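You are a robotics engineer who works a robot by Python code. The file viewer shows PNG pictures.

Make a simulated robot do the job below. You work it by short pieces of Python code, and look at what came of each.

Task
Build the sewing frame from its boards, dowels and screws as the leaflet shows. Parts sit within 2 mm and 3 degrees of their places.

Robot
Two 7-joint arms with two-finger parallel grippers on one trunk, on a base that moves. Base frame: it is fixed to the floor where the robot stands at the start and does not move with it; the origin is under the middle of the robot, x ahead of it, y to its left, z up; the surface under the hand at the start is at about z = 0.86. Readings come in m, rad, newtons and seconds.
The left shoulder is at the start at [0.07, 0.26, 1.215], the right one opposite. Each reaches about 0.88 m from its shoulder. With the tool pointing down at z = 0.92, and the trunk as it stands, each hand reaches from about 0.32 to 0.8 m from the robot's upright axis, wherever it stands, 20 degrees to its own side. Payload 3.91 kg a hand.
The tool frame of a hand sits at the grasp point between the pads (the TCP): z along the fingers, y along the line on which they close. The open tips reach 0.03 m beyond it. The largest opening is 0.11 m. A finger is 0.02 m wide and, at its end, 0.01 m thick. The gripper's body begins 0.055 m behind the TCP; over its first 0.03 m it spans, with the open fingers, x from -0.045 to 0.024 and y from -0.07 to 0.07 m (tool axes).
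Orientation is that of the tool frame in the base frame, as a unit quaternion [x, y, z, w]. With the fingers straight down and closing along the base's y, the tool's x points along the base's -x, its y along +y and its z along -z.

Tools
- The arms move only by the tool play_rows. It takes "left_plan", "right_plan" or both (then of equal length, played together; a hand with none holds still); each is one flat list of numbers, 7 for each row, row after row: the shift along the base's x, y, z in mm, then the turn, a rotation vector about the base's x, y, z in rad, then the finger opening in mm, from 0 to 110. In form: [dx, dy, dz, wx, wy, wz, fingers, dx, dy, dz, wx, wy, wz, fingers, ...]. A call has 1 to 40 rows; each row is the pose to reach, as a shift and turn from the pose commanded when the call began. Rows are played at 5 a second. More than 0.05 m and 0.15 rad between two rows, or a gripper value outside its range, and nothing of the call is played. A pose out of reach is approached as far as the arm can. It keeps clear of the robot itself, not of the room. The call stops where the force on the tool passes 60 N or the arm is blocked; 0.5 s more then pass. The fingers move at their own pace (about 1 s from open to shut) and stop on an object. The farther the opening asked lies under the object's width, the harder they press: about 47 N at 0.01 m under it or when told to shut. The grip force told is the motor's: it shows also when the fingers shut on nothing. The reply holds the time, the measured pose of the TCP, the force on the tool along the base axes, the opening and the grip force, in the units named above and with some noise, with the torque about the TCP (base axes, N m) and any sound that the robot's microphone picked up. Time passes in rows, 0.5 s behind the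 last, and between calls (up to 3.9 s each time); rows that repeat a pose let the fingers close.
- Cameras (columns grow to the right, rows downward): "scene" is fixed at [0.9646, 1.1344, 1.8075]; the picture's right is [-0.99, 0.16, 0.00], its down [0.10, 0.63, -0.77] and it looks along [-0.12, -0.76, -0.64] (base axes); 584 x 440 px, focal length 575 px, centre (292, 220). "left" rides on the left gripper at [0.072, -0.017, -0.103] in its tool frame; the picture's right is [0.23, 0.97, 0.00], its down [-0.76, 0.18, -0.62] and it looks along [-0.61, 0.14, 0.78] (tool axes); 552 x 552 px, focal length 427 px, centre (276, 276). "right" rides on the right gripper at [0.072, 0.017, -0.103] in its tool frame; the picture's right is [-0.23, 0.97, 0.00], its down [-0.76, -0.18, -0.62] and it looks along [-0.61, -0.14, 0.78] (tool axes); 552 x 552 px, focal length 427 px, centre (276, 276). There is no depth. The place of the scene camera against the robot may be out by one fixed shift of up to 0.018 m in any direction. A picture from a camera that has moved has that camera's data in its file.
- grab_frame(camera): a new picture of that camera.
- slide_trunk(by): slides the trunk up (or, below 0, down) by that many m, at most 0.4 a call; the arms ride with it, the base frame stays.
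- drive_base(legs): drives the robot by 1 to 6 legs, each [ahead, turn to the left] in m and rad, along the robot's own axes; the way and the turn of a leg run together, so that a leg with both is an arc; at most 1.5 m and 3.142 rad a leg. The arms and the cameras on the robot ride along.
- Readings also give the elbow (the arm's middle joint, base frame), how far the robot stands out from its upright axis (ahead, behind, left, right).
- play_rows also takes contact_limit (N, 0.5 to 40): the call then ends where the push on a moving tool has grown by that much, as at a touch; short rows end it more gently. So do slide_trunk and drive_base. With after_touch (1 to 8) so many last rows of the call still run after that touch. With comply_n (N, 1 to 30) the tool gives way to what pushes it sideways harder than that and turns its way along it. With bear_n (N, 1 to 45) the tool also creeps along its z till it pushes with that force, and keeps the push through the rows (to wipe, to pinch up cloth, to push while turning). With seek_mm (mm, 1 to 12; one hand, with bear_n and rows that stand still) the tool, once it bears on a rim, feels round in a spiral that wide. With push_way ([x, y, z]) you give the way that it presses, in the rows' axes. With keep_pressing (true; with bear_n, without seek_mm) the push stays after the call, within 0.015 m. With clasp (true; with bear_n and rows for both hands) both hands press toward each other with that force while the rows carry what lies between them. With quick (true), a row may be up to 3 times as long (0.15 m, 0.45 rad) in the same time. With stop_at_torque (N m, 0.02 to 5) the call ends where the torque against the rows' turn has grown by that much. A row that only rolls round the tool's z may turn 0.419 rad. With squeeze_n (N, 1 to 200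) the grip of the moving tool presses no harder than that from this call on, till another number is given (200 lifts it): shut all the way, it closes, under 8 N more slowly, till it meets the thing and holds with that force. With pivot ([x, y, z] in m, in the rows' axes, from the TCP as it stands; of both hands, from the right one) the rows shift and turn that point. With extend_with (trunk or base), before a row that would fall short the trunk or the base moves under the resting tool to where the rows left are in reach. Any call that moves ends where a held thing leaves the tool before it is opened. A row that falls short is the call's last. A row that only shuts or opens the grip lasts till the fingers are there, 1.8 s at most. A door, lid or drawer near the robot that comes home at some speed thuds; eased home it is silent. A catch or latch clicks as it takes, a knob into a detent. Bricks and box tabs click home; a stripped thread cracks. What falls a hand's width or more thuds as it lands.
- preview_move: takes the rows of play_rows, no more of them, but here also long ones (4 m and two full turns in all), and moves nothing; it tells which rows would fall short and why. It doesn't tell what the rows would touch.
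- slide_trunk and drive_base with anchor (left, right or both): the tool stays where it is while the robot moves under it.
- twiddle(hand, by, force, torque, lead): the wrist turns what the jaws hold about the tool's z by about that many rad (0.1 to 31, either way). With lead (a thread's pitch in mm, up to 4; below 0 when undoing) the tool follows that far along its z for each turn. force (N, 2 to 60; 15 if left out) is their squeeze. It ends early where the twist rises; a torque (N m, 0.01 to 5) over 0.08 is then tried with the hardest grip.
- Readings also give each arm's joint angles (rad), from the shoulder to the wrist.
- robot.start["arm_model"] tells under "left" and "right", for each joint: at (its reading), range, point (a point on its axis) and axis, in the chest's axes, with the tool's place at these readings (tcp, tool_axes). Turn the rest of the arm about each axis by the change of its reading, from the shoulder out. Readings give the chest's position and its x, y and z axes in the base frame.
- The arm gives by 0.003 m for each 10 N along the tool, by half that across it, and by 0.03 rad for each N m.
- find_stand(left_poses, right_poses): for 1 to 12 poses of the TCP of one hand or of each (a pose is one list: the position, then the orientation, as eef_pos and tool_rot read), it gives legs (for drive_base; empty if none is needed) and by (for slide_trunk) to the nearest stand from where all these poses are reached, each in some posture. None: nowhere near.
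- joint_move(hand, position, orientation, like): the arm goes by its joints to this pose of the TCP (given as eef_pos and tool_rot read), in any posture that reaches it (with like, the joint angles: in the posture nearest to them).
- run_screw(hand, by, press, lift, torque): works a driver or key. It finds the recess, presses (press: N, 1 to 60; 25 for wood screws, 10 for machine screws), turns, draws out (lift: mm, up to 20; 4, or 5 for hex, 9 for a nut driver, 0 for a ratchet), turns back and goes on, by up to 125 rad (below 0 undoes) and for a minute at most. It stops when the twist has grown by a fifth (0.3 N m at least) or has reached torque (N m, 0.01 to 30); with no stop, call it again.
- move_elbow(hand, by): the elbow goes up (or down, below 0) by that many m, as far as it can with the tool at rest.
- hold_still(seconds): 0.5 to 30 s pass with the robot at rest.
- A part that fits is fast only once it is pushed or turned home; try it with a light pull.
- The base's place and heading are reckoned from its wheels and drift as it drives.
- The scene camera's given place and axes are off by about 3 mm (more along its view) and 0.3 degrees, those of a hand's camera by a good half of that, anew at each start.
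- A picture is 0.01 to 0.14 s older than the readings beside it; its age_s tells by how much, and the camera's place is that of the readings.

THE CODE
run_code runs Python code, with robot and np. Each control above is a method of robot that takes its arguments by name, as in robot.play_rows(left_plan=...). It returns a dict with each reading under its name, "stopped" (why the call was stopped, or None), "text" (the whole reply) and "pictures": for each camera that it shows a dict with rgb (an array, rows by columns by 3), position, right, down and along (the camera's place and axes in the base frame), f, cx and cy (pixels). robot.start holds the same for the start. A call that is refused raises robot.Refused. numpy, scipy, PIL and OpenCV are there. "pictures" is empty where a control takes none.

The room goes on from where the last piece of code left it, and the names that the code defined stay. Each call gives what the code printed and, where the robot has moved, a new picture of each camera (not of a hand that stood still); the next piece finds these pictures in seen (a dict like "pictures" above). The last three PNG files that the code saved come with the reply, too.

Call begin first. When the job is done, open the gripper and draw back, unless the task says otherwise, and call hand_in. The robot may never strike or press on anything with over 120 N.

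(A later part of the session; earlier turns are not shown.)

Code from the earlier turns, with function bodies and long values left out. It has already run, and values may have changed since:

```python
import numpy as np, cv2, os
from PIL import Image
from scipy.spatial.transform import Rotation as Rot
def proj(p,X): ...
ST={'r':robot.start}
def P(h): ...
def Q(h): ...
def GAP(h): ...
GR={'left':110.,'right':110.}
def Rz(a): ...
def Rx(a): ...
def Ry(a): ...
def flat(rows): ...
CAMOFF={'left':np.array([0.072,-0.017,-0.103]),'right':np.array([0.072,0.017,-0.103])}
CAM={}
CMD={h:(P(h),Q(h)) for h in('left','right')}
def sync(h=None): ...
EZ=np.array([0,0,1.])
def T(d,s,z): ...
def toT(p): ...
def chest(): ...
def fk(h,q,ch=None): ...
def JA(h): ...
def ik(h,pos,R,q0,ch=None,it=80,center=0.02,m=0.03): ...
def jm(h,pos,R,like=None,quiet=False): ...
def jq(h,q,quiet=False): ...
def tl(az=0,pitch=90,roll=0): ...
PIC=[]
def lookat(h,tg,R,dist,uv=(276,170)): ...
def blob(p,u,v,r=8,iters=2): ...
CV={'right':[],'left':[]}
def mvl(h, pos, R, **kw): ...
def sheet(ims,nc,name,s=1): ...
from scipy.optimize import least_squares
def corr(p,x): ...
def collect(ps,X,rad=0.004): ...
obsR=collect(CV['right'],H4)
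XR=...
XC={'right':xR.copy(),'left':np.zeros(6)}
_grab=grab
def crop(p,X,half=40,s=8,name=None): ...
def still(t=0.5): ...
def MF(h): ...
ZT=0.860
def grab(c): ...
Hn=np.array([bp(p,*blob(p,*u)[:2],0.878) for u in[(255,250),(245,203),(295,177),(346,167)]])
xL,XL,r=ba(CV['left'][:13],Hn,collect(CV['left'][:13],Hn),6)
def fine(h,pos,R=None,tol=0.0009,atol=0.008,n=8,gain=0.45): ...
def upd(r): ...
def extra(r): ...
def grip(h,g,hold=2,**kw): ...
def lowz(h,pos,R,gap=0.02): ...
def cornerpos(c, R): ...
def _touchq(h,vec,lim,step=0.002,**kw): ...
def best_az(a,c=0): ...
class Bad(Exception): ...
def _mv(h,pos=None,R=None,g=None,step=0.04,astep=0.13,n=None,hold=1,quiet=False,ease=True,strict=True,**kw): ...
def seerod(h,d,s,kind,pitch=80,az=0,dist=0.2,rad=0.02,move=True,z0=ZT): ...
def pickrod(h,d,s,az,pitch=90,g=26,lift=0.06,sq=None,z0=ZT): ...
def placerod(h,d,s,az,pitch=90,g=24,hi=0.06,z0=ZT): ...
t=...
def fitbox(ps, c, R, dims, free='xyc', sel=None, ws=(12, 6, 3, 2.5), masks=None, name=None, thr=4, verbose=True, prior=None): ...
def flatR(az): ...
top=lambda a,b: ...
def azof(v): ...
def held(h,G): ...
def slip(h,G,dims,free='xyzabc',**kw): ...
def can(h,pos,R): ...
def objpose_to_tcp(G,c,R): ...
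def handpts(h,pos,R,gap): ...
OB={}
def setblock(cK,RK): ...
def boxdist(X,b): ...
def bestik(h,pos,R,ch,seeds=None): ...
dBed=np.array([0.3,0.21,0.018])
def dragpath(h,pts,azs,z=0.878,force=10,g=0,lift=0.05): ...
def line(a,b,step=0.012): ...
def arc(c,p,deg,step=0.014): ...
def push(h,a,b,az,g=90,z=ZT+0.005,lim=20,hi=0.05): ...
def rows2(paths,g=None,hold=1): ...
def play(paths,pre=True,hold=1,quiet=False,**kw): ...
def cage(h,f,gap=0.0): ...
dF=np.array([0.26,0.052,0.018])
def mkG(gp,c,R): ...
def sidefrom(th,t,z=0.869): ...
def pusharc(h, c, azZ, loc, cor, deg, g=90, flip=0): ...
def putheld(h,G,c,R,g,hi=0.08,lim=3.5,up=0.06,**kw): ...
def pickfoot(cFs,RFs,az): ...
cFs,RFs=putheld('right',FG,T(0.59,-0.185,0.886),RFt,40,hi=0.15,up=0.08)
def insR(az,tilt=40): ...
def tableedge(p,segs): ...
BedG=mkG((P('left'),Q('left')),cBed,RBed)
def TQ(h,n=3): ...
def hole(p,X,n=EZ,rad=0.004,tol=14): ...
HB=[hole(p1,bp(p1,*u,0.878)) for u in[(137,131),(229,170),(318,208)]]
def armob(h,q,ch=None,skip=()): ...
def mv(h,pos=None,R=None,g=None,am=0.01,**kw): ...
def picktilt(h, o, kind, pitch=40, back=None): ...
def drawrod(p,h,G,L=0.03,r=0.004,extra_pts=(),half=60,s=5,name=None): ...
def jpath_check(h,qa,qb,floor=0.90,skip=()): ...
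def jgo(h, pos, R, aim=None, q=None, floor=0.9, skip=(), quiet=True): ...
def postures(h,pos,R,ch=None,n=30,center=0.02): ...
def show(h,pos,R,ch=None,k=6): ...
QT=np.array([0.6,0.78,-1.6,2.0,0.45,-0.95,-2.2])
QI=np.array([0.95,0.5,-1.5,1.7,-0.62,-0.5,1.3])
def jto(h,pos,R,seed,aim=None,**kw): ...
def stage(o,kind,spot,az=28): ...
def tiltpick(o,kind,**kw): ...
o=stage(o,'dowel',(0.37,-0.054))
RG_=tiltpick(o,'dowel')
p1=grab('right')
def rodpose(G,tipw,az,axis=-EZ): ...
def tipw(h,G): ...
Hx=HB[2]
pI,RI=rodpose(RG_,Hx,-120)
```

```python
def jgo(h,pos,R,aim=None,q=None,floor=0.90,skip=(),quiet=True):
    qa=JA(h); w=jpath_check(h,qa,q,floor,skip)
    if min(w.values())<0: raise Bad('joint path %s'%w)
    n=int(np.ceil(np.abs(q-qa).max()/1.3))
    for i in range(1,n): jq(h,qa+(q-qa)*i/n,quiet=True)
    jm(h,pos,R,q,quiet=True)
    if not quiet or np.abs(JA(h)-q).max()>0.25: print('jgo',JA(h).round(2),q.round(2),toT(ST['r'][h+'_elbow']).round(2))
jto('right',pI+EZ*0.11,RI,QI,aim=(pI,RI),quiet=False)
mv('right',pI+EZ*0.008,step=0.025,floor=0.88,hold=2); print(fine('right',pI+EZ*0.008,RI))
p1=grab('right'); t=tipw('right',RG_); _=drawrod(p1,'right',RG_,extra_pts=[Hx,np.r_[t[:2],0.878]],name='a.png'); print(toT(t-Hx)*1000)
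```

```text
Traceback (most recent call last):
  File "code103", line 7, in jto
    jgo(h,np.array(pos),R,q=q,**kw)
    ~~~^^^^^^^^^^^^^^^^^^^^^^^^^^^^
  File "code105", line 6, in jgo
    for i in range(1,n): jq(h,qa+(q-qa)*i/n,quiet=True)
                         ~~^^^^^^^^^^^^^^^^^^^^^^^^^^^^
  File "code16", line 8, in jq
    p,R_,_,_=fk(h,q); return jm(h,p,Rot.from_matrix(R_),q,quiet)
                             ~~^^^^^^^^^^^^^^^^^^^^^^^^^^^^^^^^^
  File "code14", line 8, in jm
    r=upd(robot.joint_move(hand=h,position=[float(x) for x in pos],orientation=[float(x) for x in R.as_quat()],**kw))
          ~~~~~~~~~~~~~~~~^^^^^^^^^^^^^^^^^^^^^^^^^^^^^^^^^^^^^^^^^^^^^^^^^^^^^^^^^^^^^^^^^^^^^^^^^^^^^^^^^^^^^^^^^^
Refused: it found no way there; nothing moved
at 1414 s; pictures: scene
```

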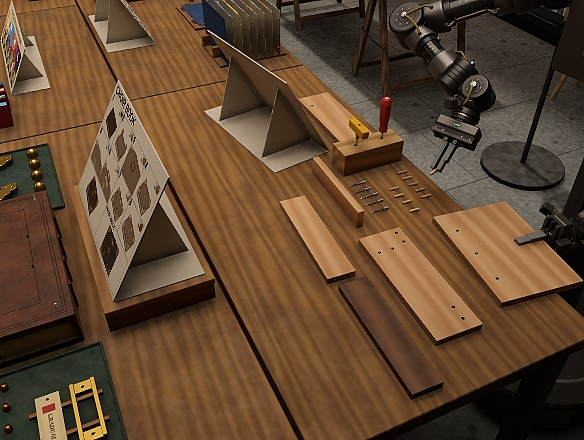

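```python
print(JA('right'),toT(P('right')),toT(ST['r']['right_elbow']))
print(can('right',T(0.42,0.0,1.03),tl(35,50,-90)))
print(can('right',T(0.42,0.0,1.03),tl(35,50,90)))
print(can('right',T(0.42,0.0,1.03),tl(35,50,0)))
```

```text
[ 0.963  0.883 -1.709  2.325  0.047 -1.225 -1.71 ] [ 0.3653 -0.0667  0.9964] [ 0.2528 -0.4348  1.1829]
(True, 'every row is in reach')
(True, 'every row is in reach')
(True, 'every row is in reach')
at 1414 s; pictures: scene
```

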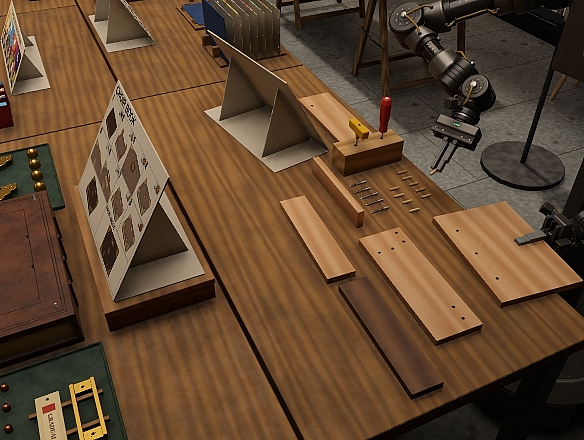

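```python
def upright(pI,RI,hi=0.10,mid=None):
    azp=azof(RI.apply([0,0,1]))
    m=(CMD['right'][0]+pI+EZ*hi)/2+T(0.02,0,0.02) if mid is None else mid
    mv('right',m,tl((azp+azof(CMD['right'][1].apply([0,0,1])))/2,50,90),quiet=True)
    mv('right',pI+EZ*hi,RI,quiet=True)
upright(pI,RI); print(JA('right'))
mv('right',pI+EZ*0.008,step=0.025,floor=0.88,hold=2); print(fine('right',pI+EZ*0.008,RI))
p1=grab('right'); t=tipw('right',RG_); _=drawrod(p1,'right',RG_,extra_pts=[Hx,np.r_[t[:2],0.878]],name='a.png'); print(toT(t-Hx)*1000)
```

```text
[ 1.375  0.602 -1.747  2.108 -0.717 -0.621  1.897]
right t 1422.3 dsz [0.3756 0.0481 0.9276] z [ 0.32  0.56 -0.77] F [-0.   0.6  0.6] gap 0.0061 gf 46.7 marg 0.58 
[0.3 0.4 0.4]
[0.6783 0.3163 8.5129]
at 1425 s; pictures: scene, right, a.png
```

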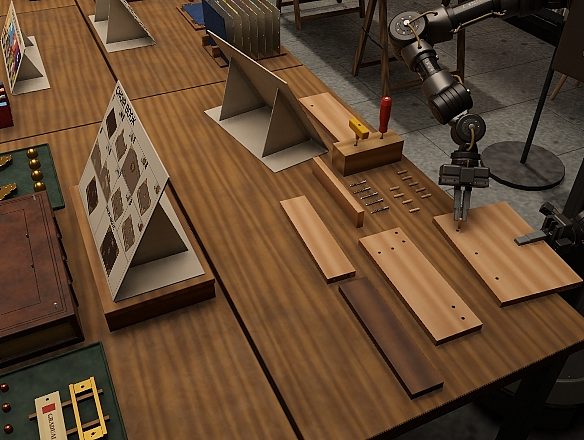

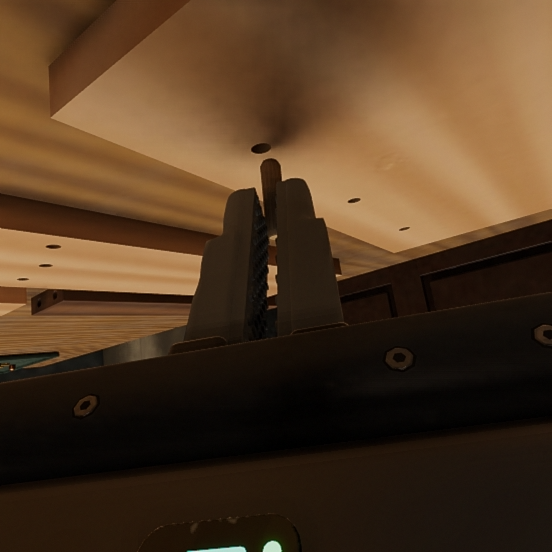

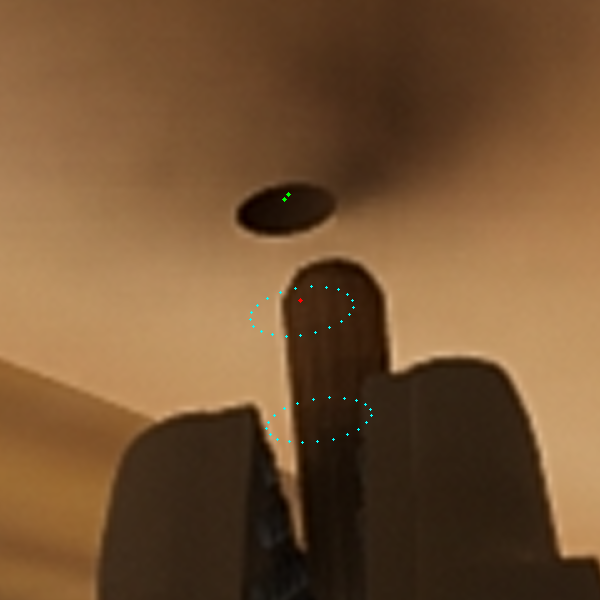

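```python
NOM={}
for h in('left','right'):
    Rs_=[];ps_=[]
    for i in range(4):
        still(); p=_grab(h); M=Rot.from_matrix(np.stack([p['right'],p['down'],p['along']],1))
        Rs_.append((Q(h).inv()*M).as_quat()); ps_.append(Q(h).inv().apply(p['position']-P(h)))
    NOM[h]=(np.mean(ps_,0),Rot.from_quat(Rs_).mean()); print(h,NOM[h][0],np.std(ps_,0),NOM[h][1].as_matrix().T.round(4).tolist())
def toolof(p):
    raw=p.get('raw',p); M=Rot.from_matrix(np.stack([raw['right'],raw['down'],raw['along']],1)); R=M*NOM[p['cam']][1].inv()
    return np.array(raw['position'])-R.apply(NOM[p['cam']][0]),R
def fine(h,pos,R=None,tol=0.0009,atol=0.008,n=8,gain=0.5):
    pos=np.array(pos,float); R=CMD[h][1] if R is None else R; still()
    for i in range(n):
        e=pos-P(h); w=(R*Q(h).inv()).as_rotvec()
        if np.linalg.norm(e)<tol and np.linalg.norm(w)<atol: break
        _mv(h,CMD[h][0]+gain*e,Rot.from_rotvec(w*gain)*CMD[h][1],n=1,hold=4,quiet=True)
    return (toT(P(h)-pos)*1000).round(1)
def drawrod(p,h,G,L=0.03,r=0.004,extra_pts=(),half=40,s=5,name=None):
    tp,R=toolof(p) if p['cam']==h else (P(h),Q(h))
    tip=tp+R.apply(G[0]); ax=R.apply(G[1]); im=crop(p,tip,half,s).copy(); u0=proj(p,tip)-half
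    im=np.clip(255*(im/max(1.,np.percentile(im,99)))**0.7,0,255).astype(np.uint8)
    f=lambda X:tuple(np.round((proj(p,X)-u0)*s-0.5).astype(int))
    e1=R.apply([0,1,0]); e2=np.cross(ax,e1)
    for t in(0.001,0.01):
        for a in np.arange(0,6.28,0.3): cv2.circle(im,f(tip-ax*t+r*(e1*np.cos(a)+e2*np.sin(a))),1,(0,255,255),-1)
    cv2.circle(im,f(tip),2,(255,0,0),-1)
    for X in extra_pts: cv2.circle(im,f(X),2,(0,255,0),-1)
    if name: Image.fromarray(im).save(name)
    return im
print(toT(tipw('right',RG_)-Hx)*1000)
print(fine('right',pI+EZ*0.005,RI))
p1=grab('right'); t=tipw('right',RG_); _=drawrod(p1,'right',RG_,extra_pts=[Hx,np.r_[t[:2],0.878]],name='a.png'); print(toT(t-Hx)*1000, toT(hole(p1,Hx)-Hx)*1000)
```

```text
left [ 0.0718 -0.0175 -0.1031] [0. 0. 0.] [[0.2268, 0.9739, -0.0021], [-0.762, 0.1761, -0.6232], [-0.6066, 0.143, 0.782]]
right [ 0.0727  0.0187 -0.1043] [0. 0. 0.] [[-0.2283, 0.9736, 0.0018], [-0.7625, -0.1776, -0.6222], [-0.6054, -0.1434, 0.7829]]
[0.555  0.2471 8.4129]
[ 0.3 -0.7 -0.3]
[ 0.5561 -0.8283  4.74  ] [-3.8959  2.7371  0.    ]
at 1435 s; pictures: scene, right, a.png
```

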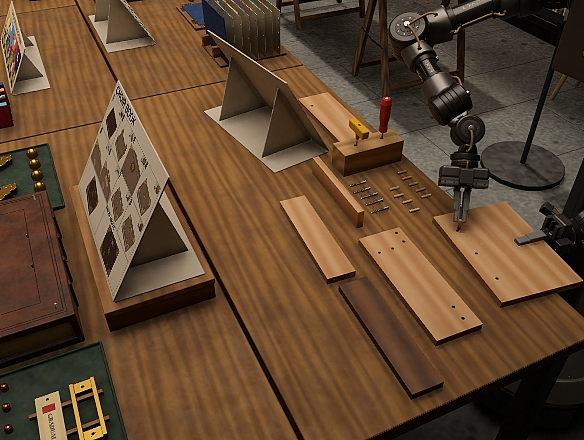

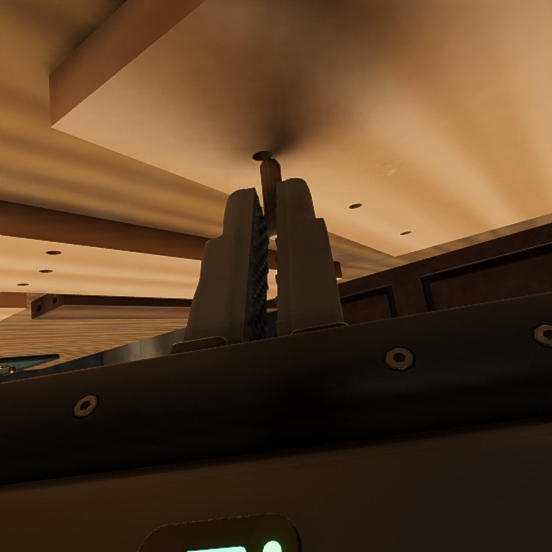

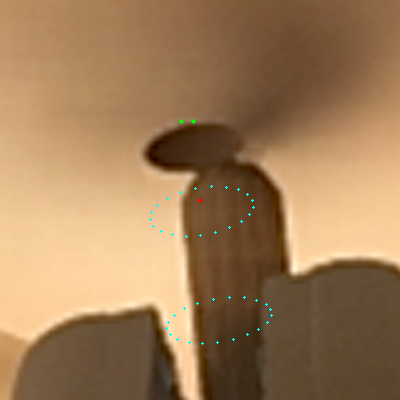

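```python
for h in('right','left'):
    rows=[]
    for p in PIC:
        if p['cam']!=h: continue
        Rt=Rot.from_quat(p['tq']); M=Rot.from_matrix(np.stack([p['right'],p['down'],p['along']],1))
        rows.append((p['id'],Rt.inv().apply(p['position']-p['tp'])-CAMOFF[h],((Rt.inv()*M)*Rot.from_matrix(CAM[h]).inv()).as_rotvec(),Rt))
    d=np.array([r[1] for r in rows])*1000; w=np.array([r[2] for r in rows])*1000
    print(h,len(rows),d.mean(0),d.std(0),w.mean(0),w.std(0))
    # world-fixed plus tool-fixed offset
    A=np.concatenate([np.c_[np.eye(3),r[3].inv().as_matrix()] for r in rows]); x=np.linalg.lstsq(A,d.ravel(),rcond=None)[0]; print(' fit',x,np.std(A@x-d.ravel()))
    if h=='right':
        for r in rows[:14]+rows[-12:]: print(r[0],(r[1]*1000).round(1),(r[2]*1000).round(1))
p_,R_,_,_=fk('right',JA('right')); print((p_-P('right'))*1000,(Rot.from_matrix(R_)*Q('right').inv()).as_rotvec()*1000)
tp,R=toolof(p1); print(robot.grab_frame(camera='right')['text'])
```

```text
right 63 [ 0.5993  0.2488 -0.5313] [0.7851 0.7704 0.771 ] [0.4302 0.7082 0.9006] [1.482  1.3718 1.3268]
 fit [ 0.7661  0.4764 -0.2045 -0.4298  0.2179  0.2563] 0.7511857810717791
1 [ 0.6 -0.5 -2. ] [-1.  -0.1 -1.5]
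2 [-0.3  0.9  0.2] [ 1.9  1.9 -1.1]
3 [0.3 0.4 0.7] [ 2.2  1.3 -1.4]
4 [ 1.1  1.  -1.2] [2.6 2.1 0.7]
5 [ 0.7  0.3 -0.1] [-0.1  1.1 -3.3]
6 [ 0.1 -0.2 -0.9] [ 0.6 -0.9  1.2]
7 [ 0.7 -0.   0.1] [-1.3  1.6  1. ]
8 [ 0.1  0.1 -1.2] [-1.1  3.6  2.9]
9 [ 0.9 -0.6 -0.5] [-0.9  2.2  1.2]
10 [-0.8  1.   0.3] [ 2.6 -2.1  1.1]
11 [ 0.7 -0.8 -0.2] [-1.8  1.9  1.5]
12 [1.5 0.4 0.1] [1.3 0.3 0.6]
13 [1.9 0.9 0.1] [ 1.  -0.8  0.8]
14 [ 0.6 -0.1 -0.8] [-0.3  0.6  1.9]
112 [-1.   0.5 -0.5] [-0.4  0.4 -0.9]
113 [ 1.   0.2 -0.4] [ 1.6 -0.2 -0.6]
114 [ 1.   0.2 -0.5] [ 1.1 -0.3 -0.7]
115 [ 2.3  1.5 -0. ] [-0.6 -1.3  1.9]
116 [ 0.7  0.7 -0.5] [0.2 0.5 2.6]
117 [-0.1 -1.3 -1.8] [-0.5  1.8  0.6]
118 [ 0.9  1.7 -1.3] [1.9 2.  1.6]
123 [ 0.7  1.8 -1.3] [1.8 2.1 1.7]
124 [ 0.7  1.8 -1.3] [1.8 2.1 1.7]
125 [ 0.8  1.7 -1.4] [1.8 2.1 1.7]
126 [ 0.7  1.7 -1.3] [1.8 2.1 1.8]
127 [-1.1  1.5  0. ] [-0.7 -0.8  1.7]
left 62 [ 0.2575 -0.8864 -0.4123] [0.873  0.8657 0.8879] [ 1.26   -0.0828 -0.0426] [1.6207 1.1333 1.2649]
 fit [ 0.3108 -0.3293 -0.6638 -0.0904  0.7627 -0.2999] 0.8158054518720236
[-0.225   2.8851  1.026 ] [1.0849 1.7088 0.5072]
taken
at 1435 s; pictures: none, as the robot has not moved
```

```python
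h='right'; mv(h,CMD[h][0]+EZ*0.07,quiet=True,hold=4); p0,R0=CMD[h]
rg=np.random.default_rng(0); EX=[]
for i in range(16):
    tgt=p0+(rg.uniform(-0.003,0.003,3) if i%4 else rg.uniform(-0.012,0.012,3))
    _mv(h,tgt,R0,n=2,hold=4,quiet=True); still(); p=_grab(h); pk,Rk_,_,_=fk(h,JA(h))
    EX.append(dict(p=p,cmd=(tgt,R0),read=(P(h),Q(h)),fk=(pk,Rot.from_matrix(Rk_)),cam=toolof(p),ch=chest()[0]))
def camfrom(pose,p):
    M=(pose[1]*NOM[p['cam']][1]).as_matrix(); q=dict(p); q.update(position=pose[0]+pose[1].apply(NOM[p['cam']][0]),right=M[:,0],down=M[:,1],along=M[:,2]); return corr(q,XC[p['cam']])
for src in('cmd','read','cam','fk'):
    r=[]
    for e in EX:
        q=camfrom(e[src],e['p']); qc=camfrom(e['cam'],e['p']); bl=blob(e['p'],*proj(qc,Hx),14,3); r.append((bl[:2]-proj(q,Hx))*((Hx-q['position'])@q['along'])/427*1000)
    r=np.array(r); print(src,'mean',r.mean(0).round(2),'sd',r.std(0).round(2))
for a,b in[('read','cmd'),('cam','cmd'),('fk','cmd'),('read','fk'),('cam','fk'),('cam','read')]:
    d=np.array([e[a][0]-e[b][0] for e in EX])*1000; print(a,b,d.mean(0).round(2),d.std(0).round(2))
print(np.std([e['ch'] for e in EX],0)*1000)
```

```text
Traceback (most recent call last):
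  File "code110", line 13, in <module>
    q=camfrom(e[src],e['p']); qc=camfrom(e['cam'],e['p']); bl=blob(e['p'],*proj(qc,Hx),14,3); r.append((bl[:2]-proj(q,Hx))*((Hx-q['position'])@q['along'])/427*1000)
                                                                                                        ~~^^^^
TypeError: 'NoneType' object is not subscriptable
at 1472 s; pictures: scene, right
```

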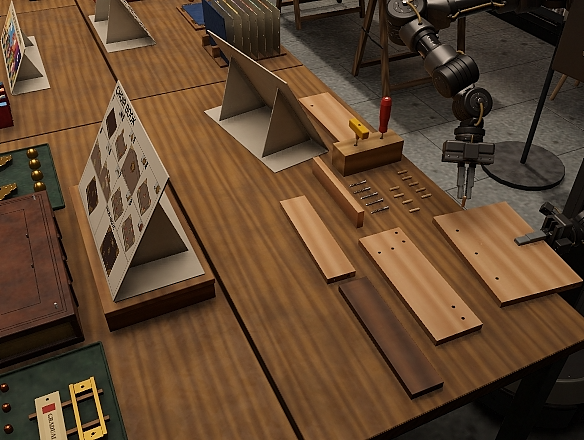

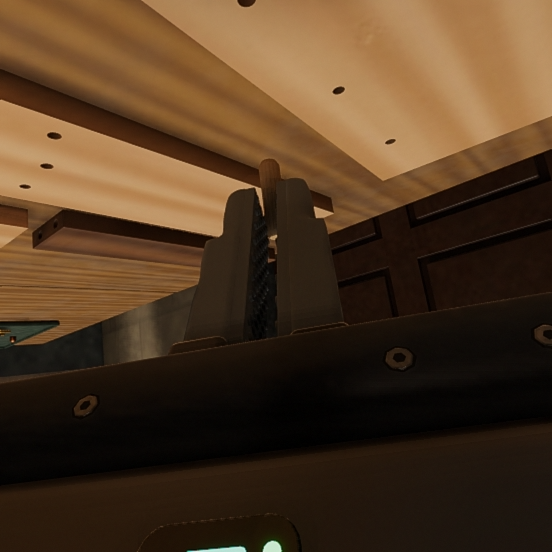

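```python
Hm=HB[1]
for src in('cmd','read','cam','fk'):
    r=[]
    for e in EX:
        q=camfrom(e[src],e['p']); qc=camfrom(e['cam'],e['p']); bl=blob(e['p'],*proj(qc,Hm),14,3); r.append((bl[:2]-proj(q,Hm))*((Hm-q['position'])@q['along'])/427*1000)
    r=np.array(r); print(src,'mean',r.mean(0).round(2),'sd',r.std(0).round(2))
for a,b in[('read','cmd'),('cam','cmd'),('fk','cmd'),('read','fk'),('cam','fk'),('cam','read')]:
    d=np.array([e[a][0]-e[b][0] for e in EX])*1000; w=np.array([(e[a][1]*e[b][1].inv()).as_rotvec() for e in EX])*1000; print(a,b,d.mean(0).round(2),d.std(0).round(2),w.mean(0).round(1),w.std(0).round(1))
print(np.std([e['ch'] for e in EX],0)*1000)
```

```text
cmd mean [0.75 1.23] sd [0.63 0.57]
read mean [0.21 1.28] sd [0.6 0.4]
cam mean [-1.16  2.13] sd [0.59 0.67]
fk mean [0.13 3.04] sd [0.46 0.75]
read cmd [0.03 0.33 0.09] [0.71 0.85 0.68] [-2.7 -1.1 -3.6] [0. 0. 0.]
cam cmd [ 1.91  0.42 -0.15] [0.75 0.61 0.77] [-0.1  0.3 -2.2] [0.7 1.  0.8]
fk cmd [0.69 1.54 0.93] [0.62 0.55 0.54] [-1.9 -0.5 -4.3] [1.  0.8 0.9]
read fk [-0.66 -1.22 -0.84] [0.38 0.75 0.44] [-0.8 -0.6  0.6] [1.  0.8 0.9]
cam fk [ 1.22 -1.12 -1.09] [0.75 0.58 0.79] [1.8 0.8 2. ] [0.8 1.1 1.1]
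cam read [ 1.88  0.1  -0.25] [0.74 0.76 0.68] [2.6 1.4 1.4] [0.7 1.  0.8]
[0.     0.     0.3562]
at 1472 s; pictures: none, as the robot has not moved
```

```python
for h in('right','left'):
    seen_=[];o_=[];r_=[]
    for p in PIC:
        if p['cam']!=h or any(np.linalg.norm(p['position']-s_)<0.0004 for s_ in seen_): continue
        seen_.append(p['position']); Rt=Rot.from_quat(p['tq']); M=Rot.from_matrix(np.stack([p['right'],p['down'],p['along']],1))
        o_.append(Rt.inv().apply(p['position']-p['tp'])); r_.append((Rt.inv()*M).as_quat())
    NOM[h]=(np.mean(o_,0),Rot.from_quat(r_).mean()); print(h,len(o_),NOM[h][0])
for e in EX: e['cam']=toolof(e['p'])
RS_={}
for src in('cmd','read','cam','fk'):
    r=[]
    for e in EX:
        q=camfrom(e[src],e['p']); qc=camfrom(e['cam'],e['p']); bl=blob(e['p'],*proj(qc,Hm),14,3); r.append((bl[:2]-proj(q,Hm))*((Hm-q['position'])@q['along'])/427*1000)
    r=np.array(r); print(src,r.mean(0).round(2)); RS_[src]=(r-r.mean(0)).ravel()
A=np.array(list(RS_.values())); C=np.cov(A); print(C.round(2)); w=np.linalg.solve(C,np.ones(4)); w/=w.sum(); print(w,np.std(w@A))
for cmb in[(0,1),(0,2),(1,2),(0,1,2),(1,2,3),(0,1,2,3)]: print(cmb,np.std(A[list(cmb)].mean(0)).round(2))
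```

```text
right 69 [ 0.0726  0.0171 -0.1035]
left 57 [ 0.0723 -0.0179 -0.1034]
cmd [-0.41  1.88]
read [-0.96  1.93]
cam [-1.16  2.13]
fk [-1.04  3.69]
[[ 0.37  0.01  0.07  0.08]
 [ 0.01  0.26  0.02  0.12]
 [ 0.07  0.02  0.41 -0.01]
 [ 0.08  0.12 -0.01  0.4 ]]
[0.242  0.3733 0.2369 0.1478] 0.3430058641719831
(0, 1) 0.4
(0, 2) 0.48
(1, 2) 0.42
(0, 1, 2) 0.37
(1, 2, 3) 0.38
(0, 1, 2, 3) 0.35
at 1472 s; pictures: none, as the robot has not moved
```

```python
def fuse(poses):
    return np.mean([p[0] for p in poses],0),Rot.from_quat([p[1].as_quat() for p in poses]).mean()
def camat(pose,p):
    M=(pose[1]*NOM[p['cam']][1]).as_matrix(); q=dict(p); q.update(position=pose[0]+pose[1].apply(NOM[p['cam']][0]),right=M[:,0],down=M[:,1],along=M[:,2]); q['tool']=pose; return q
def fused(p): return camat(fuse([toolof(p),(p['tp'],Rot.from_quat(p['tq']))]),p)
def ba2(sets,nf=6):
    # sets: (pictures, points, obs); points keep z = 0.878
    def unp(z):
        out=[];k=nf
        for ps,X,obs in sets: out.append(np.c_[z[k:k+2*len(X)].reshape(-1,2),X[:,2]*0+0.878]); k+=2*len(X)
        return out
    def res(z):
        r=[]
        for (ps,X,obs),Xs in zip(sets,unp(z)):
            cs=[corr(p,z[:nf]) for p in ps]
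            cnt=np.bincount([o[0] for o in obs],minlength=len(ps))
            r+=[(proj(cs[i],Xs[j])-[u,v])*((Xs[j]-cs[i]['position'])@cs[i]['along'])/427/0.0005/np.sqrt(cnt[i])*1.3 for i,j,u,v in obs]
        return np.concatenate(r+[z[:3]/[0.0015,0.0015,0.0025],z[3:6]/0.003])
    s=least_squares(res,np.r_[np.zeros(nf),np.concatenate([X[:,:2].ravel() for _,X,_ in sets])],x_scale=0.001)
    print('x',(s.x[:nf]*1000).round(2),'sd',(np.sqrt(np.diag(np.linalg.inv(s.jac.T@s.jac)))[:nf]*1000).round(2),'chi',np.sqrt(np.mean(s.fun**2)).round(2))
    return s.x[:nf],unp(s.x)
mv('right',T(0.40,0.06,1.12),tl(45,50,90),quiet=True)
HBa=np.array(HB); ps2=[fused(PIC[116]) if False else None]
ids=[p['id'] for p in PIC if p['cam']=='right' and p['id']>=113 and p['id']<=127]; print([(i,toT(PIC[i]['tp']).round(3).tolist()) for i in ids])
```

```text
[(113, [0.419, 0.1, 1.133]), (114, [0.419, 0.1, 1.133]), (115, [0.338, -0.058, 0.958]), (116, [0.359, -0.057, 0.962]), (117, [0.346, -0.068, 0.947]), (118, [0.375, 0.049, 0.928]), (123, [0.375, 0.049, 0.928]), (124, [0.375, 0.049, 0.928]), (125, [0.375, 0.049, 0.928]), (126, [0.375, 0.049, 0.928]), (127, [0.375, 0.048, 0.924])]
at 1475 s; pictures: scene, right
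```

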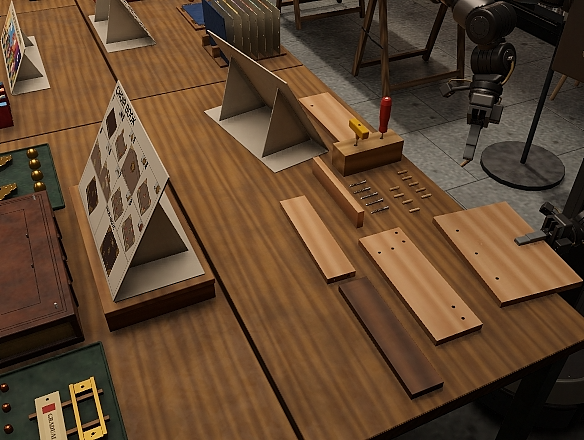

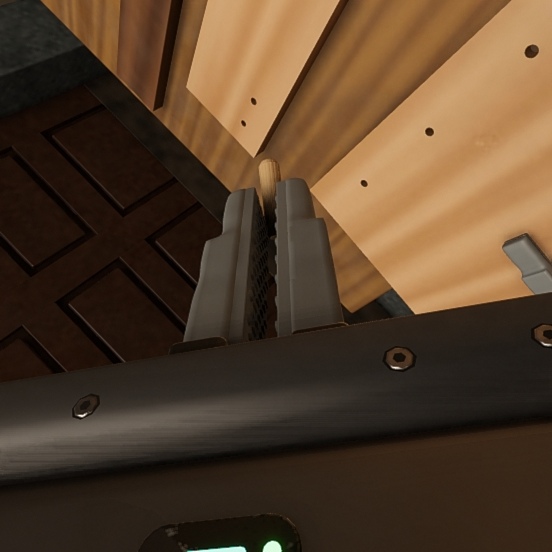

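```python
def rawgrab(c):
    still(); p=_grab(c); ps=[toolof(p),(P(c),Q(c))]
    if np.linalg.norm(CMD[c][0]-P(c))<0.003 and np.linalg.norm(MF(c))<3 and (CMD[c][1]*Q(c).inv()).magnitude()<0.01: ps.append(CMD[c])
    q=camat(fuse(ps),p); q['raw']=p; return q
def grab(c):
    if c=='scene': p=_grab(c); return corr(p,XC[c])
    return corr(rawgrab(c),XC[c])
V2=[]
for az,pt_,ro,dist,uv in[(45,50,90,0.36,(380,90)),(45,55,130,0.26,(170,80)),(45,60,90,0.22,(170,90)),(45,60,45,0.3,(380,70)),(45,60,0,0.24,(160,90)),(45,60,0,0.33,(390,120)),(40,45,0,0.25,(390,70))]:
    R=tl(az,pt_,ro); pos=lookat('right',HB[1]*0.5+HB[2]*0.5,R,dist,uv)
    try: mv('right',pos,R,quiet=True,hold=3,floor=0.93)
    except (Bad,AssertionError) as e: print('skip',ro,str(e)[:60]); continue
    V2.append(rawgrab('right'))
V2+=[fused(PIC[114]),fused(PIC[117]),fused(PIC[123])]+[camat(fuse([e['cmd'],e['read'],e['cam']]),e['p']) for e in EX[:4]]
def collect2(ps,X):
    out=[]
    for i,j,u,v in collect([corr(p,XC[p['cam']]) for p in ps],X):
        if v<150 or abs(u-270)>100 and v<280: out.append((i,j,u,v))
    return out
S1=[fused(p) for p in CV['right']]; set1=(S1,XR,obsR); set2=(V2,HBa,collect2(V2,HBa)); print(len(set2[2]))
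ba2([set1]); ba2([set2]); xR2,Xs=ba2([set1,set2]); print(toT(Xs[1]-HBa)*1000)
SL=[fused(p) for p in CV['left'][:13]]; xL2,_=ba2([(SL,XL,collect(CV['left'][:13],Hn))])
```

```text
skip 90 ('hand too low', np.float64(0.9139), 0.93)
24
x [ 1.26 -0.66 -2.97 -1.54 -0.91  4.98] sd [0.43 0.44 0.68 1.81 1.79 1.85] chi 0.57
x [ 1.36 -0.43 -2.82  0.98 -1.35  3.39] sd [0.55 0.57 0.45 1.78 1.71 1.52] chi 0.6
x [ 1.49 -0.21 -2.88  1.05 -1.73  3.84] sd [0.34 0.35 0.38 1.27 1.27 1.18] chi 0.61
[[1.3126 0.3322 0.    ]
 [1.6235 0.9194 0.    ]
 [1.5565 1.3094 0.    ]]
x [ 0.32  0.05 -0.76  1.79 -1.09  0.69] sd [0.42 0.43 0.66 1.75 1.76 1.86] chi 0.39
at 1492 s; pictures: scene, right
```

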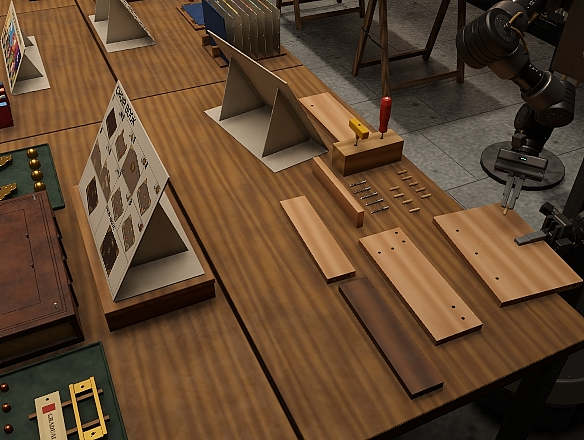

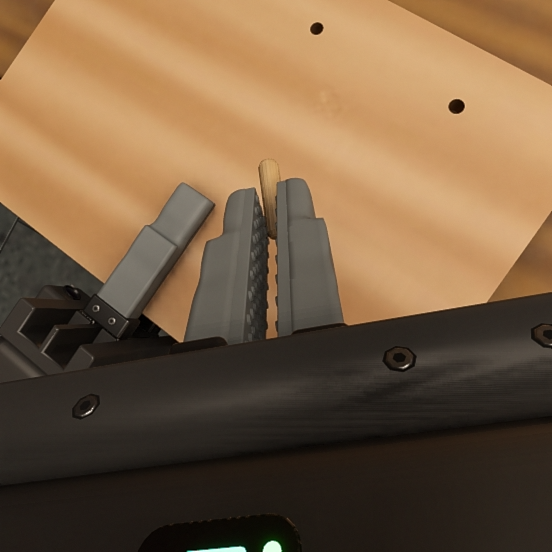

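```python
XC['right']=xR2; XC['left']=xL2; HB=list(Xs[1])
def drawrod(p,h,G,L=0.03,r=0.004,extra_pts=(),half=40,s=5,name=None):
    tp,R=p['tool'] if p['cam']==h else (P(h),Q(h))
    tip=tp+R.apply(G[0]); ax=R.apply(G[1]); im=crop(p,tip,half,s).copy(); u0=proj(p,tip)-half
    im=np.clip(255*(im/max(1.,np.percentile(im,99)))**0.7,0,255).astype(np.uint8)
    f=lambda X:tuple(np.round((proj(p,X)-u0)*s-0.5).astype(int))
    e1=R.apply([0,1,0]); e2=np.cross(ax,e1)
    for t in(0.0015,0.01):
        for a in np.arange(0,6.28,0.3): cv2.circle(im,f(tip-ax*t+r*(e1*np.cos(a)+e2*np.sin(a))),1,(0,255,255),-1)
    cv2.circle(im,f(tip),2,(255,0,0),-1)
    for X in extra_pts: cv2.circle(im,f(X),2,(0,255,0),-1)
    if name: Image.fromarray(im).save(name)
    return im
i0=drawrod(corr(fused(PIC[117]),xR2),'right',RG_); i1=drawrod(grab('right'),'right',RG_)
Hx=HB[2]; pI,RI=rodpose(RG_,Hx,-120)
mv('right',CMD['right'][0]+EZ*0.07,quiet=True); upright(pI,RI)
mv('right',pI+EZ*0.008,step=0.025,floor=0.88,hold=3,quiet=True)
p1=grab('right'); t=p1['tool'][0]+p1['tool'][1].apply(RG_[0]); i2=drawrod(p1,'right',RG_,extra_pts=[Hx,np.r_[t[:2],0.878]]); print(toT(t-Hx)*1000)
sheet([i0,i1,i2],3,'a.png')
```

```text
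[-0.3996 -0.3665  7.5642]
at 1502 s; pictures: scene, right, a.png
```

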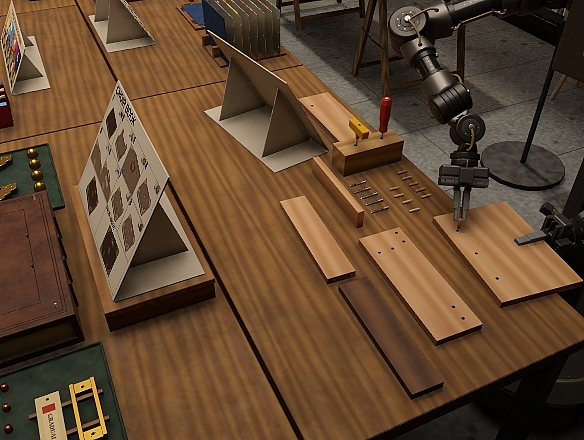

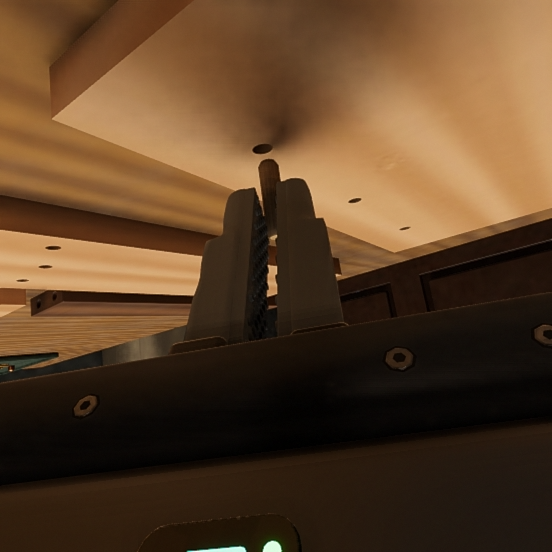

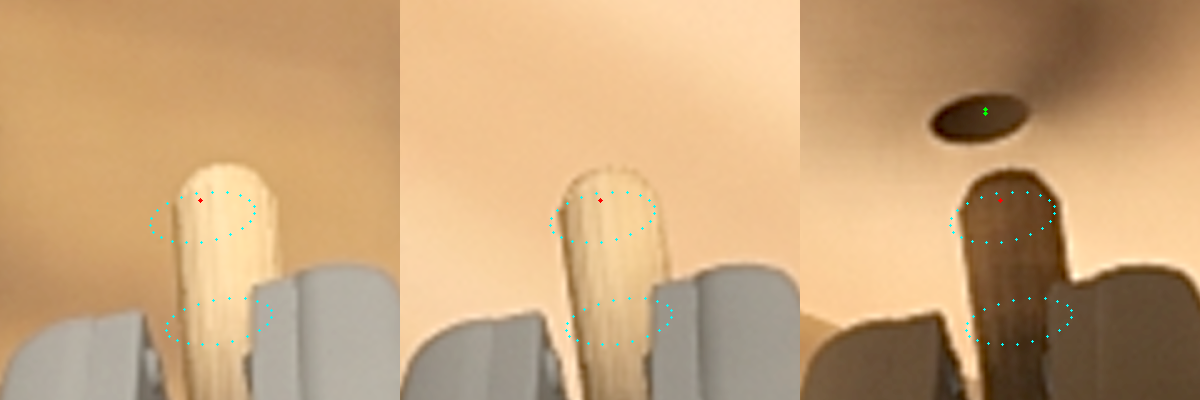

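```python
ey=Q('right').apply([0,1,0])
_mv('right',CMD['right'][0]-ey*0.0008,n=1,quiet=True)
r=_touchq('right',[0,0,-0.02],6,step=0.001); print(r['stopped']); still()
print('tip',(toT(tipw('right',RG_)-Hx)*1000).round(1),'F',toT(MF('right')).round(1),extra(r))
p1=grab('right'); _=drawrod(p1,'right',RG_,extra_pts=[Hx],name='a.png')
```

```text
stopped in row 15 (right hand): the force on the tool changed by as much as was asked; the commanded pose now lies on the row's line, as far along as the tool got
tip [ 0.1  0.  -4.2] F [-0.7 -0.2  0.1] stopped in row 15 (right hand): the force on the tool changed by as much as was asked; the commanded pose now lies on the row's line, as far along as the tool got
at 1507 s; pictures: scene, right, a.png
```

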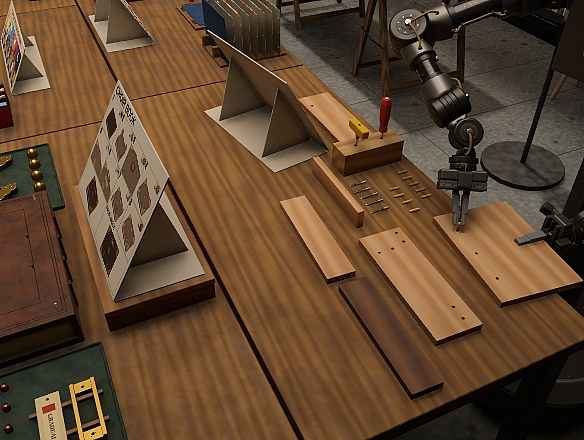

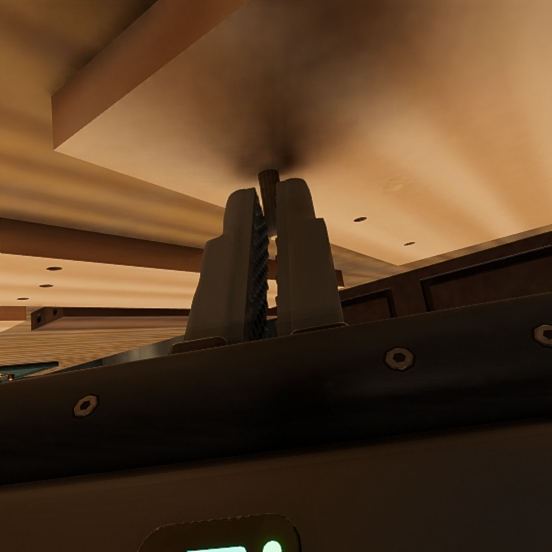

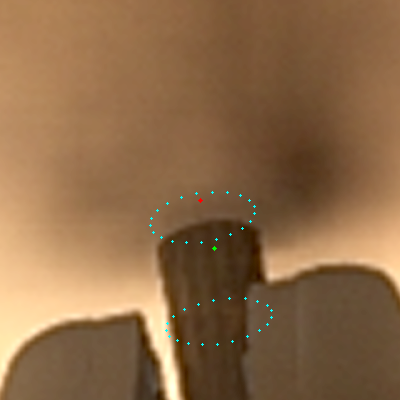

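```python
def bear(h,f,n=5,way=(0,0,-1),**kw):
    r=upd(robot.play_rows(**{h+'_plan':flat([[0]*6+[GR[h]]]*n)},bear_n=f,push_way=[float(x) for x in way],**kw)); sync(h); return r
for f in(10,16,22):
    r=bear('right',f,6); print(f,'tip',(toT(tipw('right',RG_)-Hx)*1000).round(1),'F',toT(MF('right')).round(1),'finger',round((lowz('right',P('right'),Q('right'))-0.878)*1000,1),extra(r))
p1=grab('right'); _=drawrod(p1,'right',RG_,extra_pts=[Hx],name='a.png')
```

```text
10 tip [-0.5 -0.1 -5.5] F [-1.7 -1.2  7.1] finger 6.8 
16 tip [-1.1 -0.  -9.8] F [-2.6 -3.  12. ] finger 2.4 
22 tip [ -0.7   1.4 -12. ] F [-3.9 -3.8 18.3] finger 0.1
at 1512 s; pictures: scene, right, a.png
```

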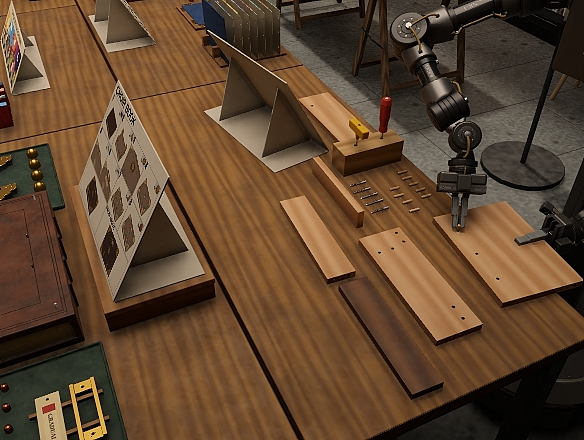

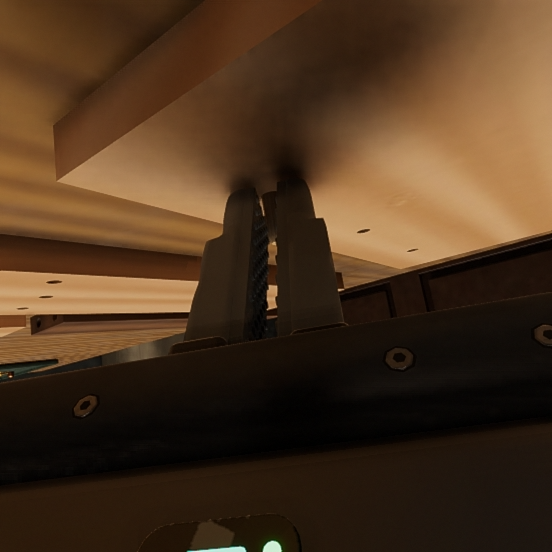

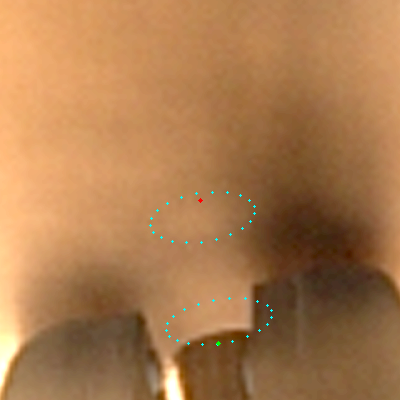

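```python
def unload(h,way=(0,0,-1),k=0.00022):
    # take the push off the tool
    still(); f=-MF(h)@np.array(way,float)
    if f>4: _mv(h,P(h)-np.array(way,float)*0.0005,Q(h),n=1,hold=2,quiet=True)
def release(h,g=18,up=0.04):
    grip(h,GAP(h)*1000+5,hold=1); grip(h,g,hold=0); _mv(h,CMD[h][0]+EZ*up,step=0.015,quiet=True)
def presstop(h,X,ztop,R,forces=(15,28),zs=None,hi=0.04):
    pos=cornerpos(np.r_[X[:2],ztop],R); zs=X[2] if zs is None else zs
    mv(h,pos+EZ*hi,R,g=0,quiet=True,floor=0.87); mv(h,pos+EZ*0.008,quiet=True,floor=0.87,hold=3)
    r=_touchq(h,[0,0,-0.022],3,step=0.001); still(); out=[round((lowz(h,P(h),Q(h))-zs)*1000,1)]
    for f in forces:
        bear(h,f,7); out.append((round(float(MF(h)[2])),round((lowz(h,P(h),Q(h))-zs)*1000,1)))
    _mv(h,P(h)+EZ*0.03,step=0.015,quiet=True); print('top stands',out); return out
still(); print(toT(MF('right')))
release('right')
presstop('right',Hx,0.896,tl(-100,90))
p1=grab('right')
```

```text
[-3.5066 -3.2732 20.56  ]
top stands [np.float64(18.2), (13, np.float64(17.8)), (25, np.float64(17.5))]
at 1525 s; pictures: scene, right
```

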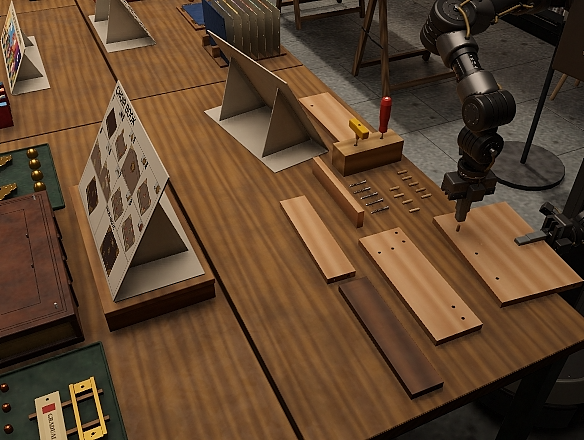

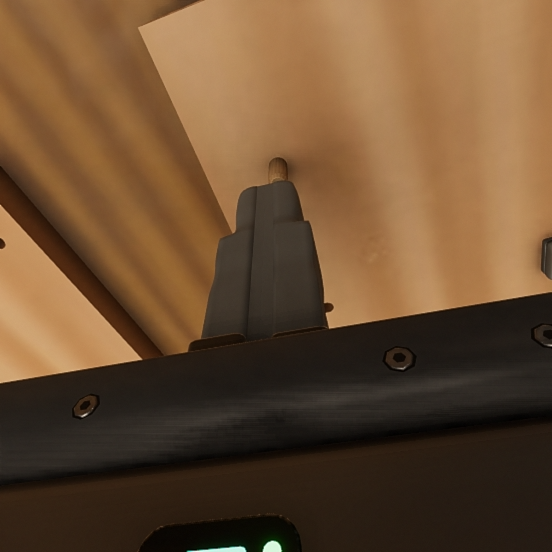

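```python
def insert(h,G,Hx,az,forces=(16,22),want=0.011,seekf=14):
    pI,RI=rodpose(G,Hx,az)
    mv(h,pI+EZ*0.008,RI,step=0.025,floor=0.86,hold=3,quiet=True,om=0.003,skip=SKIP)
    p=grab(h); t=p['tool'][0]+p['tool'][1].apply(G[0]); e=Hx-t; e[2]=0
    VIS.append(drawrod(p,h,G,extra_pts=[Hx,np.r_[t[:2],Hx[2]]]))
    if np.linalg.norm(e)>0.0007: _mv(h,CMD[h][0]+e*0.8,n=1,hold=2,quiet=True)
    dep=lambda:Hx[2]-tipw(h,G)[2]
    r=_touchq(h,[0,0,-0.008-want],6,step=0.001); still(); log=['touch %.1f'%(dep()*1000)]
    if dep()<0.0022:
        r=bear(h,seekf,3,seek_mm=4); log.append('seek %.1f '%(dep()*1000)+extra(r))
        if dep()<0.003: print(log); raise Bad('no hole')
    for f in forces:
        if lowz(h,P(h),Q(h))-Hx[2]<0.0012: break
        bear(h,f,7); log.append('%d N %.1f'%(MF(h)[2],dep()*1000))
    print(log,'off',(toT(tipw(h,G)-Hx)*1000).round(1),'finger %.1f'%((lowz(h,P(h),Q(h))-Hx[2])*1000))
    VIS.append(drawrod(grab(h),h,G,extra_pts=[Hx]))
    return dep()
SKIP=(); VIS=[]
def getrod(d,s,kind,spot):
    mvl('right',T(0.42,-0.05,1.06),tl(0,75),quiet=True)
    o=seerod('right',d,s,kind,pitch=75,dist=0.22,rad=0.013); assert o['score']>18
    o=stage(o,kind,spot); assert o['score']>18
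    G=tiltpick(o,kind); mv('right',CMD['right'][0]+T(0.02,0,0.05),quiet=True); return G
mv('right',T(0.40,0.03,1.04),tl(-50,85),quiet=True)
RG_=getrod(0.43,-0.056,'dowel',(0.38,-0.054))
Hx=HB[0]; pI,RI=rodpose(RG_,Hx,-120); upright(pI,RI)
insert('right',RG_,Hx,-120); sheet(VIS[-2:],2,'a.png',0.8)
```

```text
{'d': 0.4308, 's': -0.0536, 'a': 0.0, 'score': 63.9, 'z': 0.86}
pick: err [ 0.7  1.3 -0.1] tip z 0.8598 gap 0.0061 0.0061
place: gap 0.0061 tip z 0.8593
{'d': 0.3788, 's': -0.054, 'a': 27.0, 'score': 57.4, 'z': 0.86}
lateral -0.9 tip z 0.8599 0.8598 gap 0.0063 tip [ 8.9  0.  46.1] [0.642 0.    0.767]
['touch 3.0', '10 N 8.7', '18 N 11.6'] off [  0.1  -0.8 -11.6] finger -0.2
at 1588 s; pictures: scene, right, a.png
```

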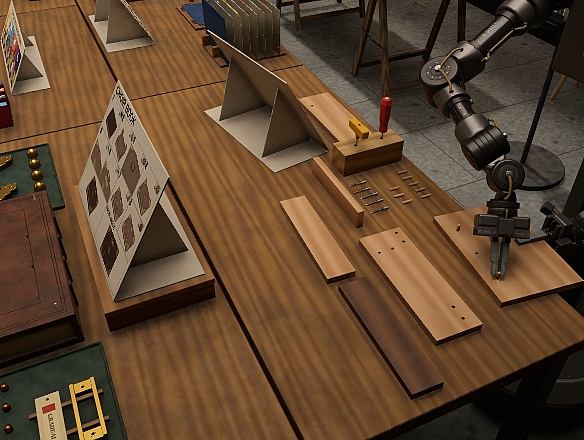

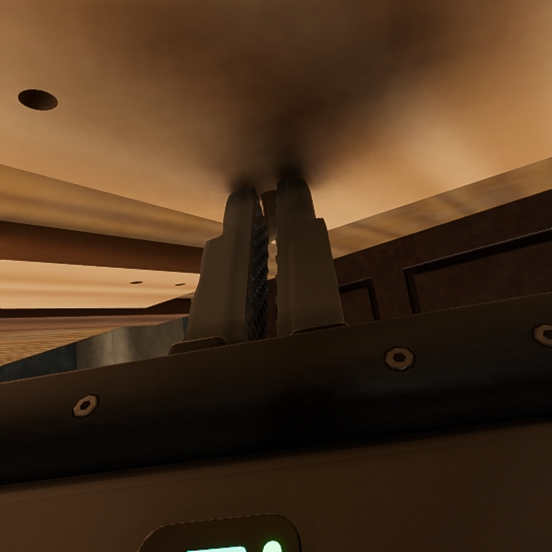

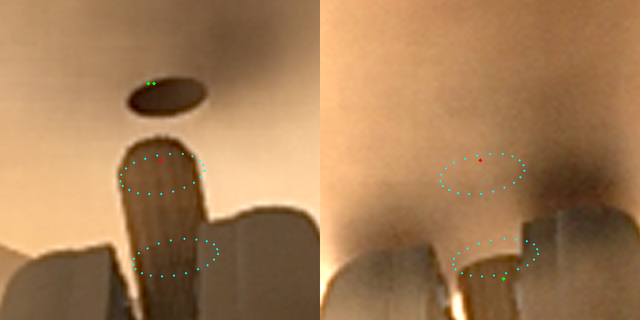

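```python
release('right')
presstop('right',Hx,0.896,tl(-110,115),forces=(28,))
mv('right',T(0.42,0.10,1.08),tl(-60,90),g=110,quiet=True); mvl('right',T(0.40,0.10,1.06),tl(20,70),hold=3,quiet=True); p1=grab('right')
c,R=held('left',BedG); cBed,RBed,_=fitbox(p1,np.r_[c[:2],0.869],flatR(azof(R.apply([1,0,0])))*Ry(180)*Rz(180),dBed,'xyc',None,ws=(8,4,2.5))
hm=hole(p1,HB[1]); print(toT(hm),toT(hm-HB[1])*1000,RBed.inv().apply(hm-cBed)*1000)
```

```text
top stands [np.float64(19.8), (22, np.float64(17.5))]
box c [0.322  0.1619 0.869 ] x [0.089 0.996 0.   ] dims [300. 210.  18.] n 96 med 0.33 inl 0.73
[0.3958 0.1555 0.878 ] [0.1088 0.903  0.    ] [ 0.1672 73.9873 -9.    ]
at 1605 s; pictures: scene, right
```

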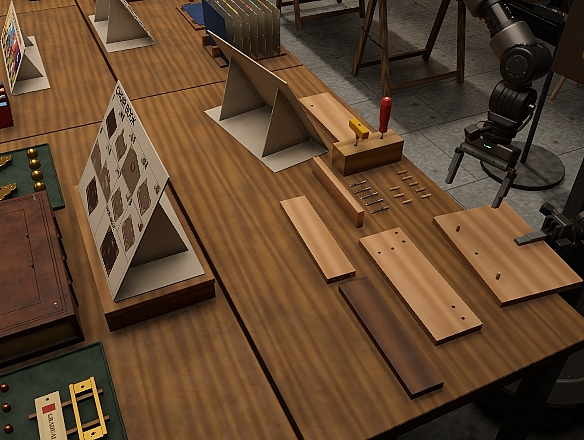

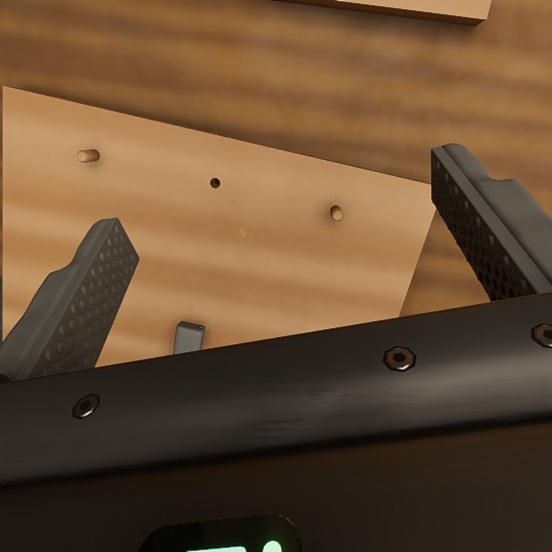

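```python
mv('right',T(0.56,-0.16,1.13),tl(0,68),hold=3,quiet=True); p1=grab('right')
mv('right',T(0.55,-0.13,1.10),tl(0,62),hold=3,quiet=True); p2=grab('right')
RFs=flatR(azof(RFs.apply([1,0,0])))*Rx(90); cFs=np.r_[cFs[:2],0.886]
cFs,RFs,dd=fitbox([p1,p2],cFs,RFs,dF,'xycL',lambda a,b:a[1]>0 and b[1]>0,ws=(10,5,2.5))
del OB['foot']
az=azof(-RFs.apply([1,0,0])); print(az)
FG=pickfoot(cFs,RFs,az); print(FG[0],FG[1].as_matrix().round(3))
```

```text
right t 1607.4 dsz [ 0.5584 -0.1601  1.1147] z [ 0.38 -0.01 -0.92] F [ 0.2 -0.4  0.2] gap 0.1097 gf 0.0 marg 0.41 
Traceback (most recent call last):
  File "code69", line 35, in mv
    return _mv_pre(h,pos,R,g,**kw)
  File "code65", line 9, in mv
    return _mv_chk(h,pos,R,g,**kw)
  File "code46", line 37, in mv
    return _mv(h,pos,R,g,**kw)
  File "code49", line 16, in _mv
    if strict and (short or (bad and not soft)): raise Bad('off by %s %.3f'%(toT(P(h)-tp),ea))
                                                 ^^^^^^^^^^^^^^^^^^^^^^^^^^^^^^^^^^^^^^^^^^^^^
Bad: off by [-0.0016 -0.0001 -0.0153] 0.015
at 1607 s; pictures: scene, right
```

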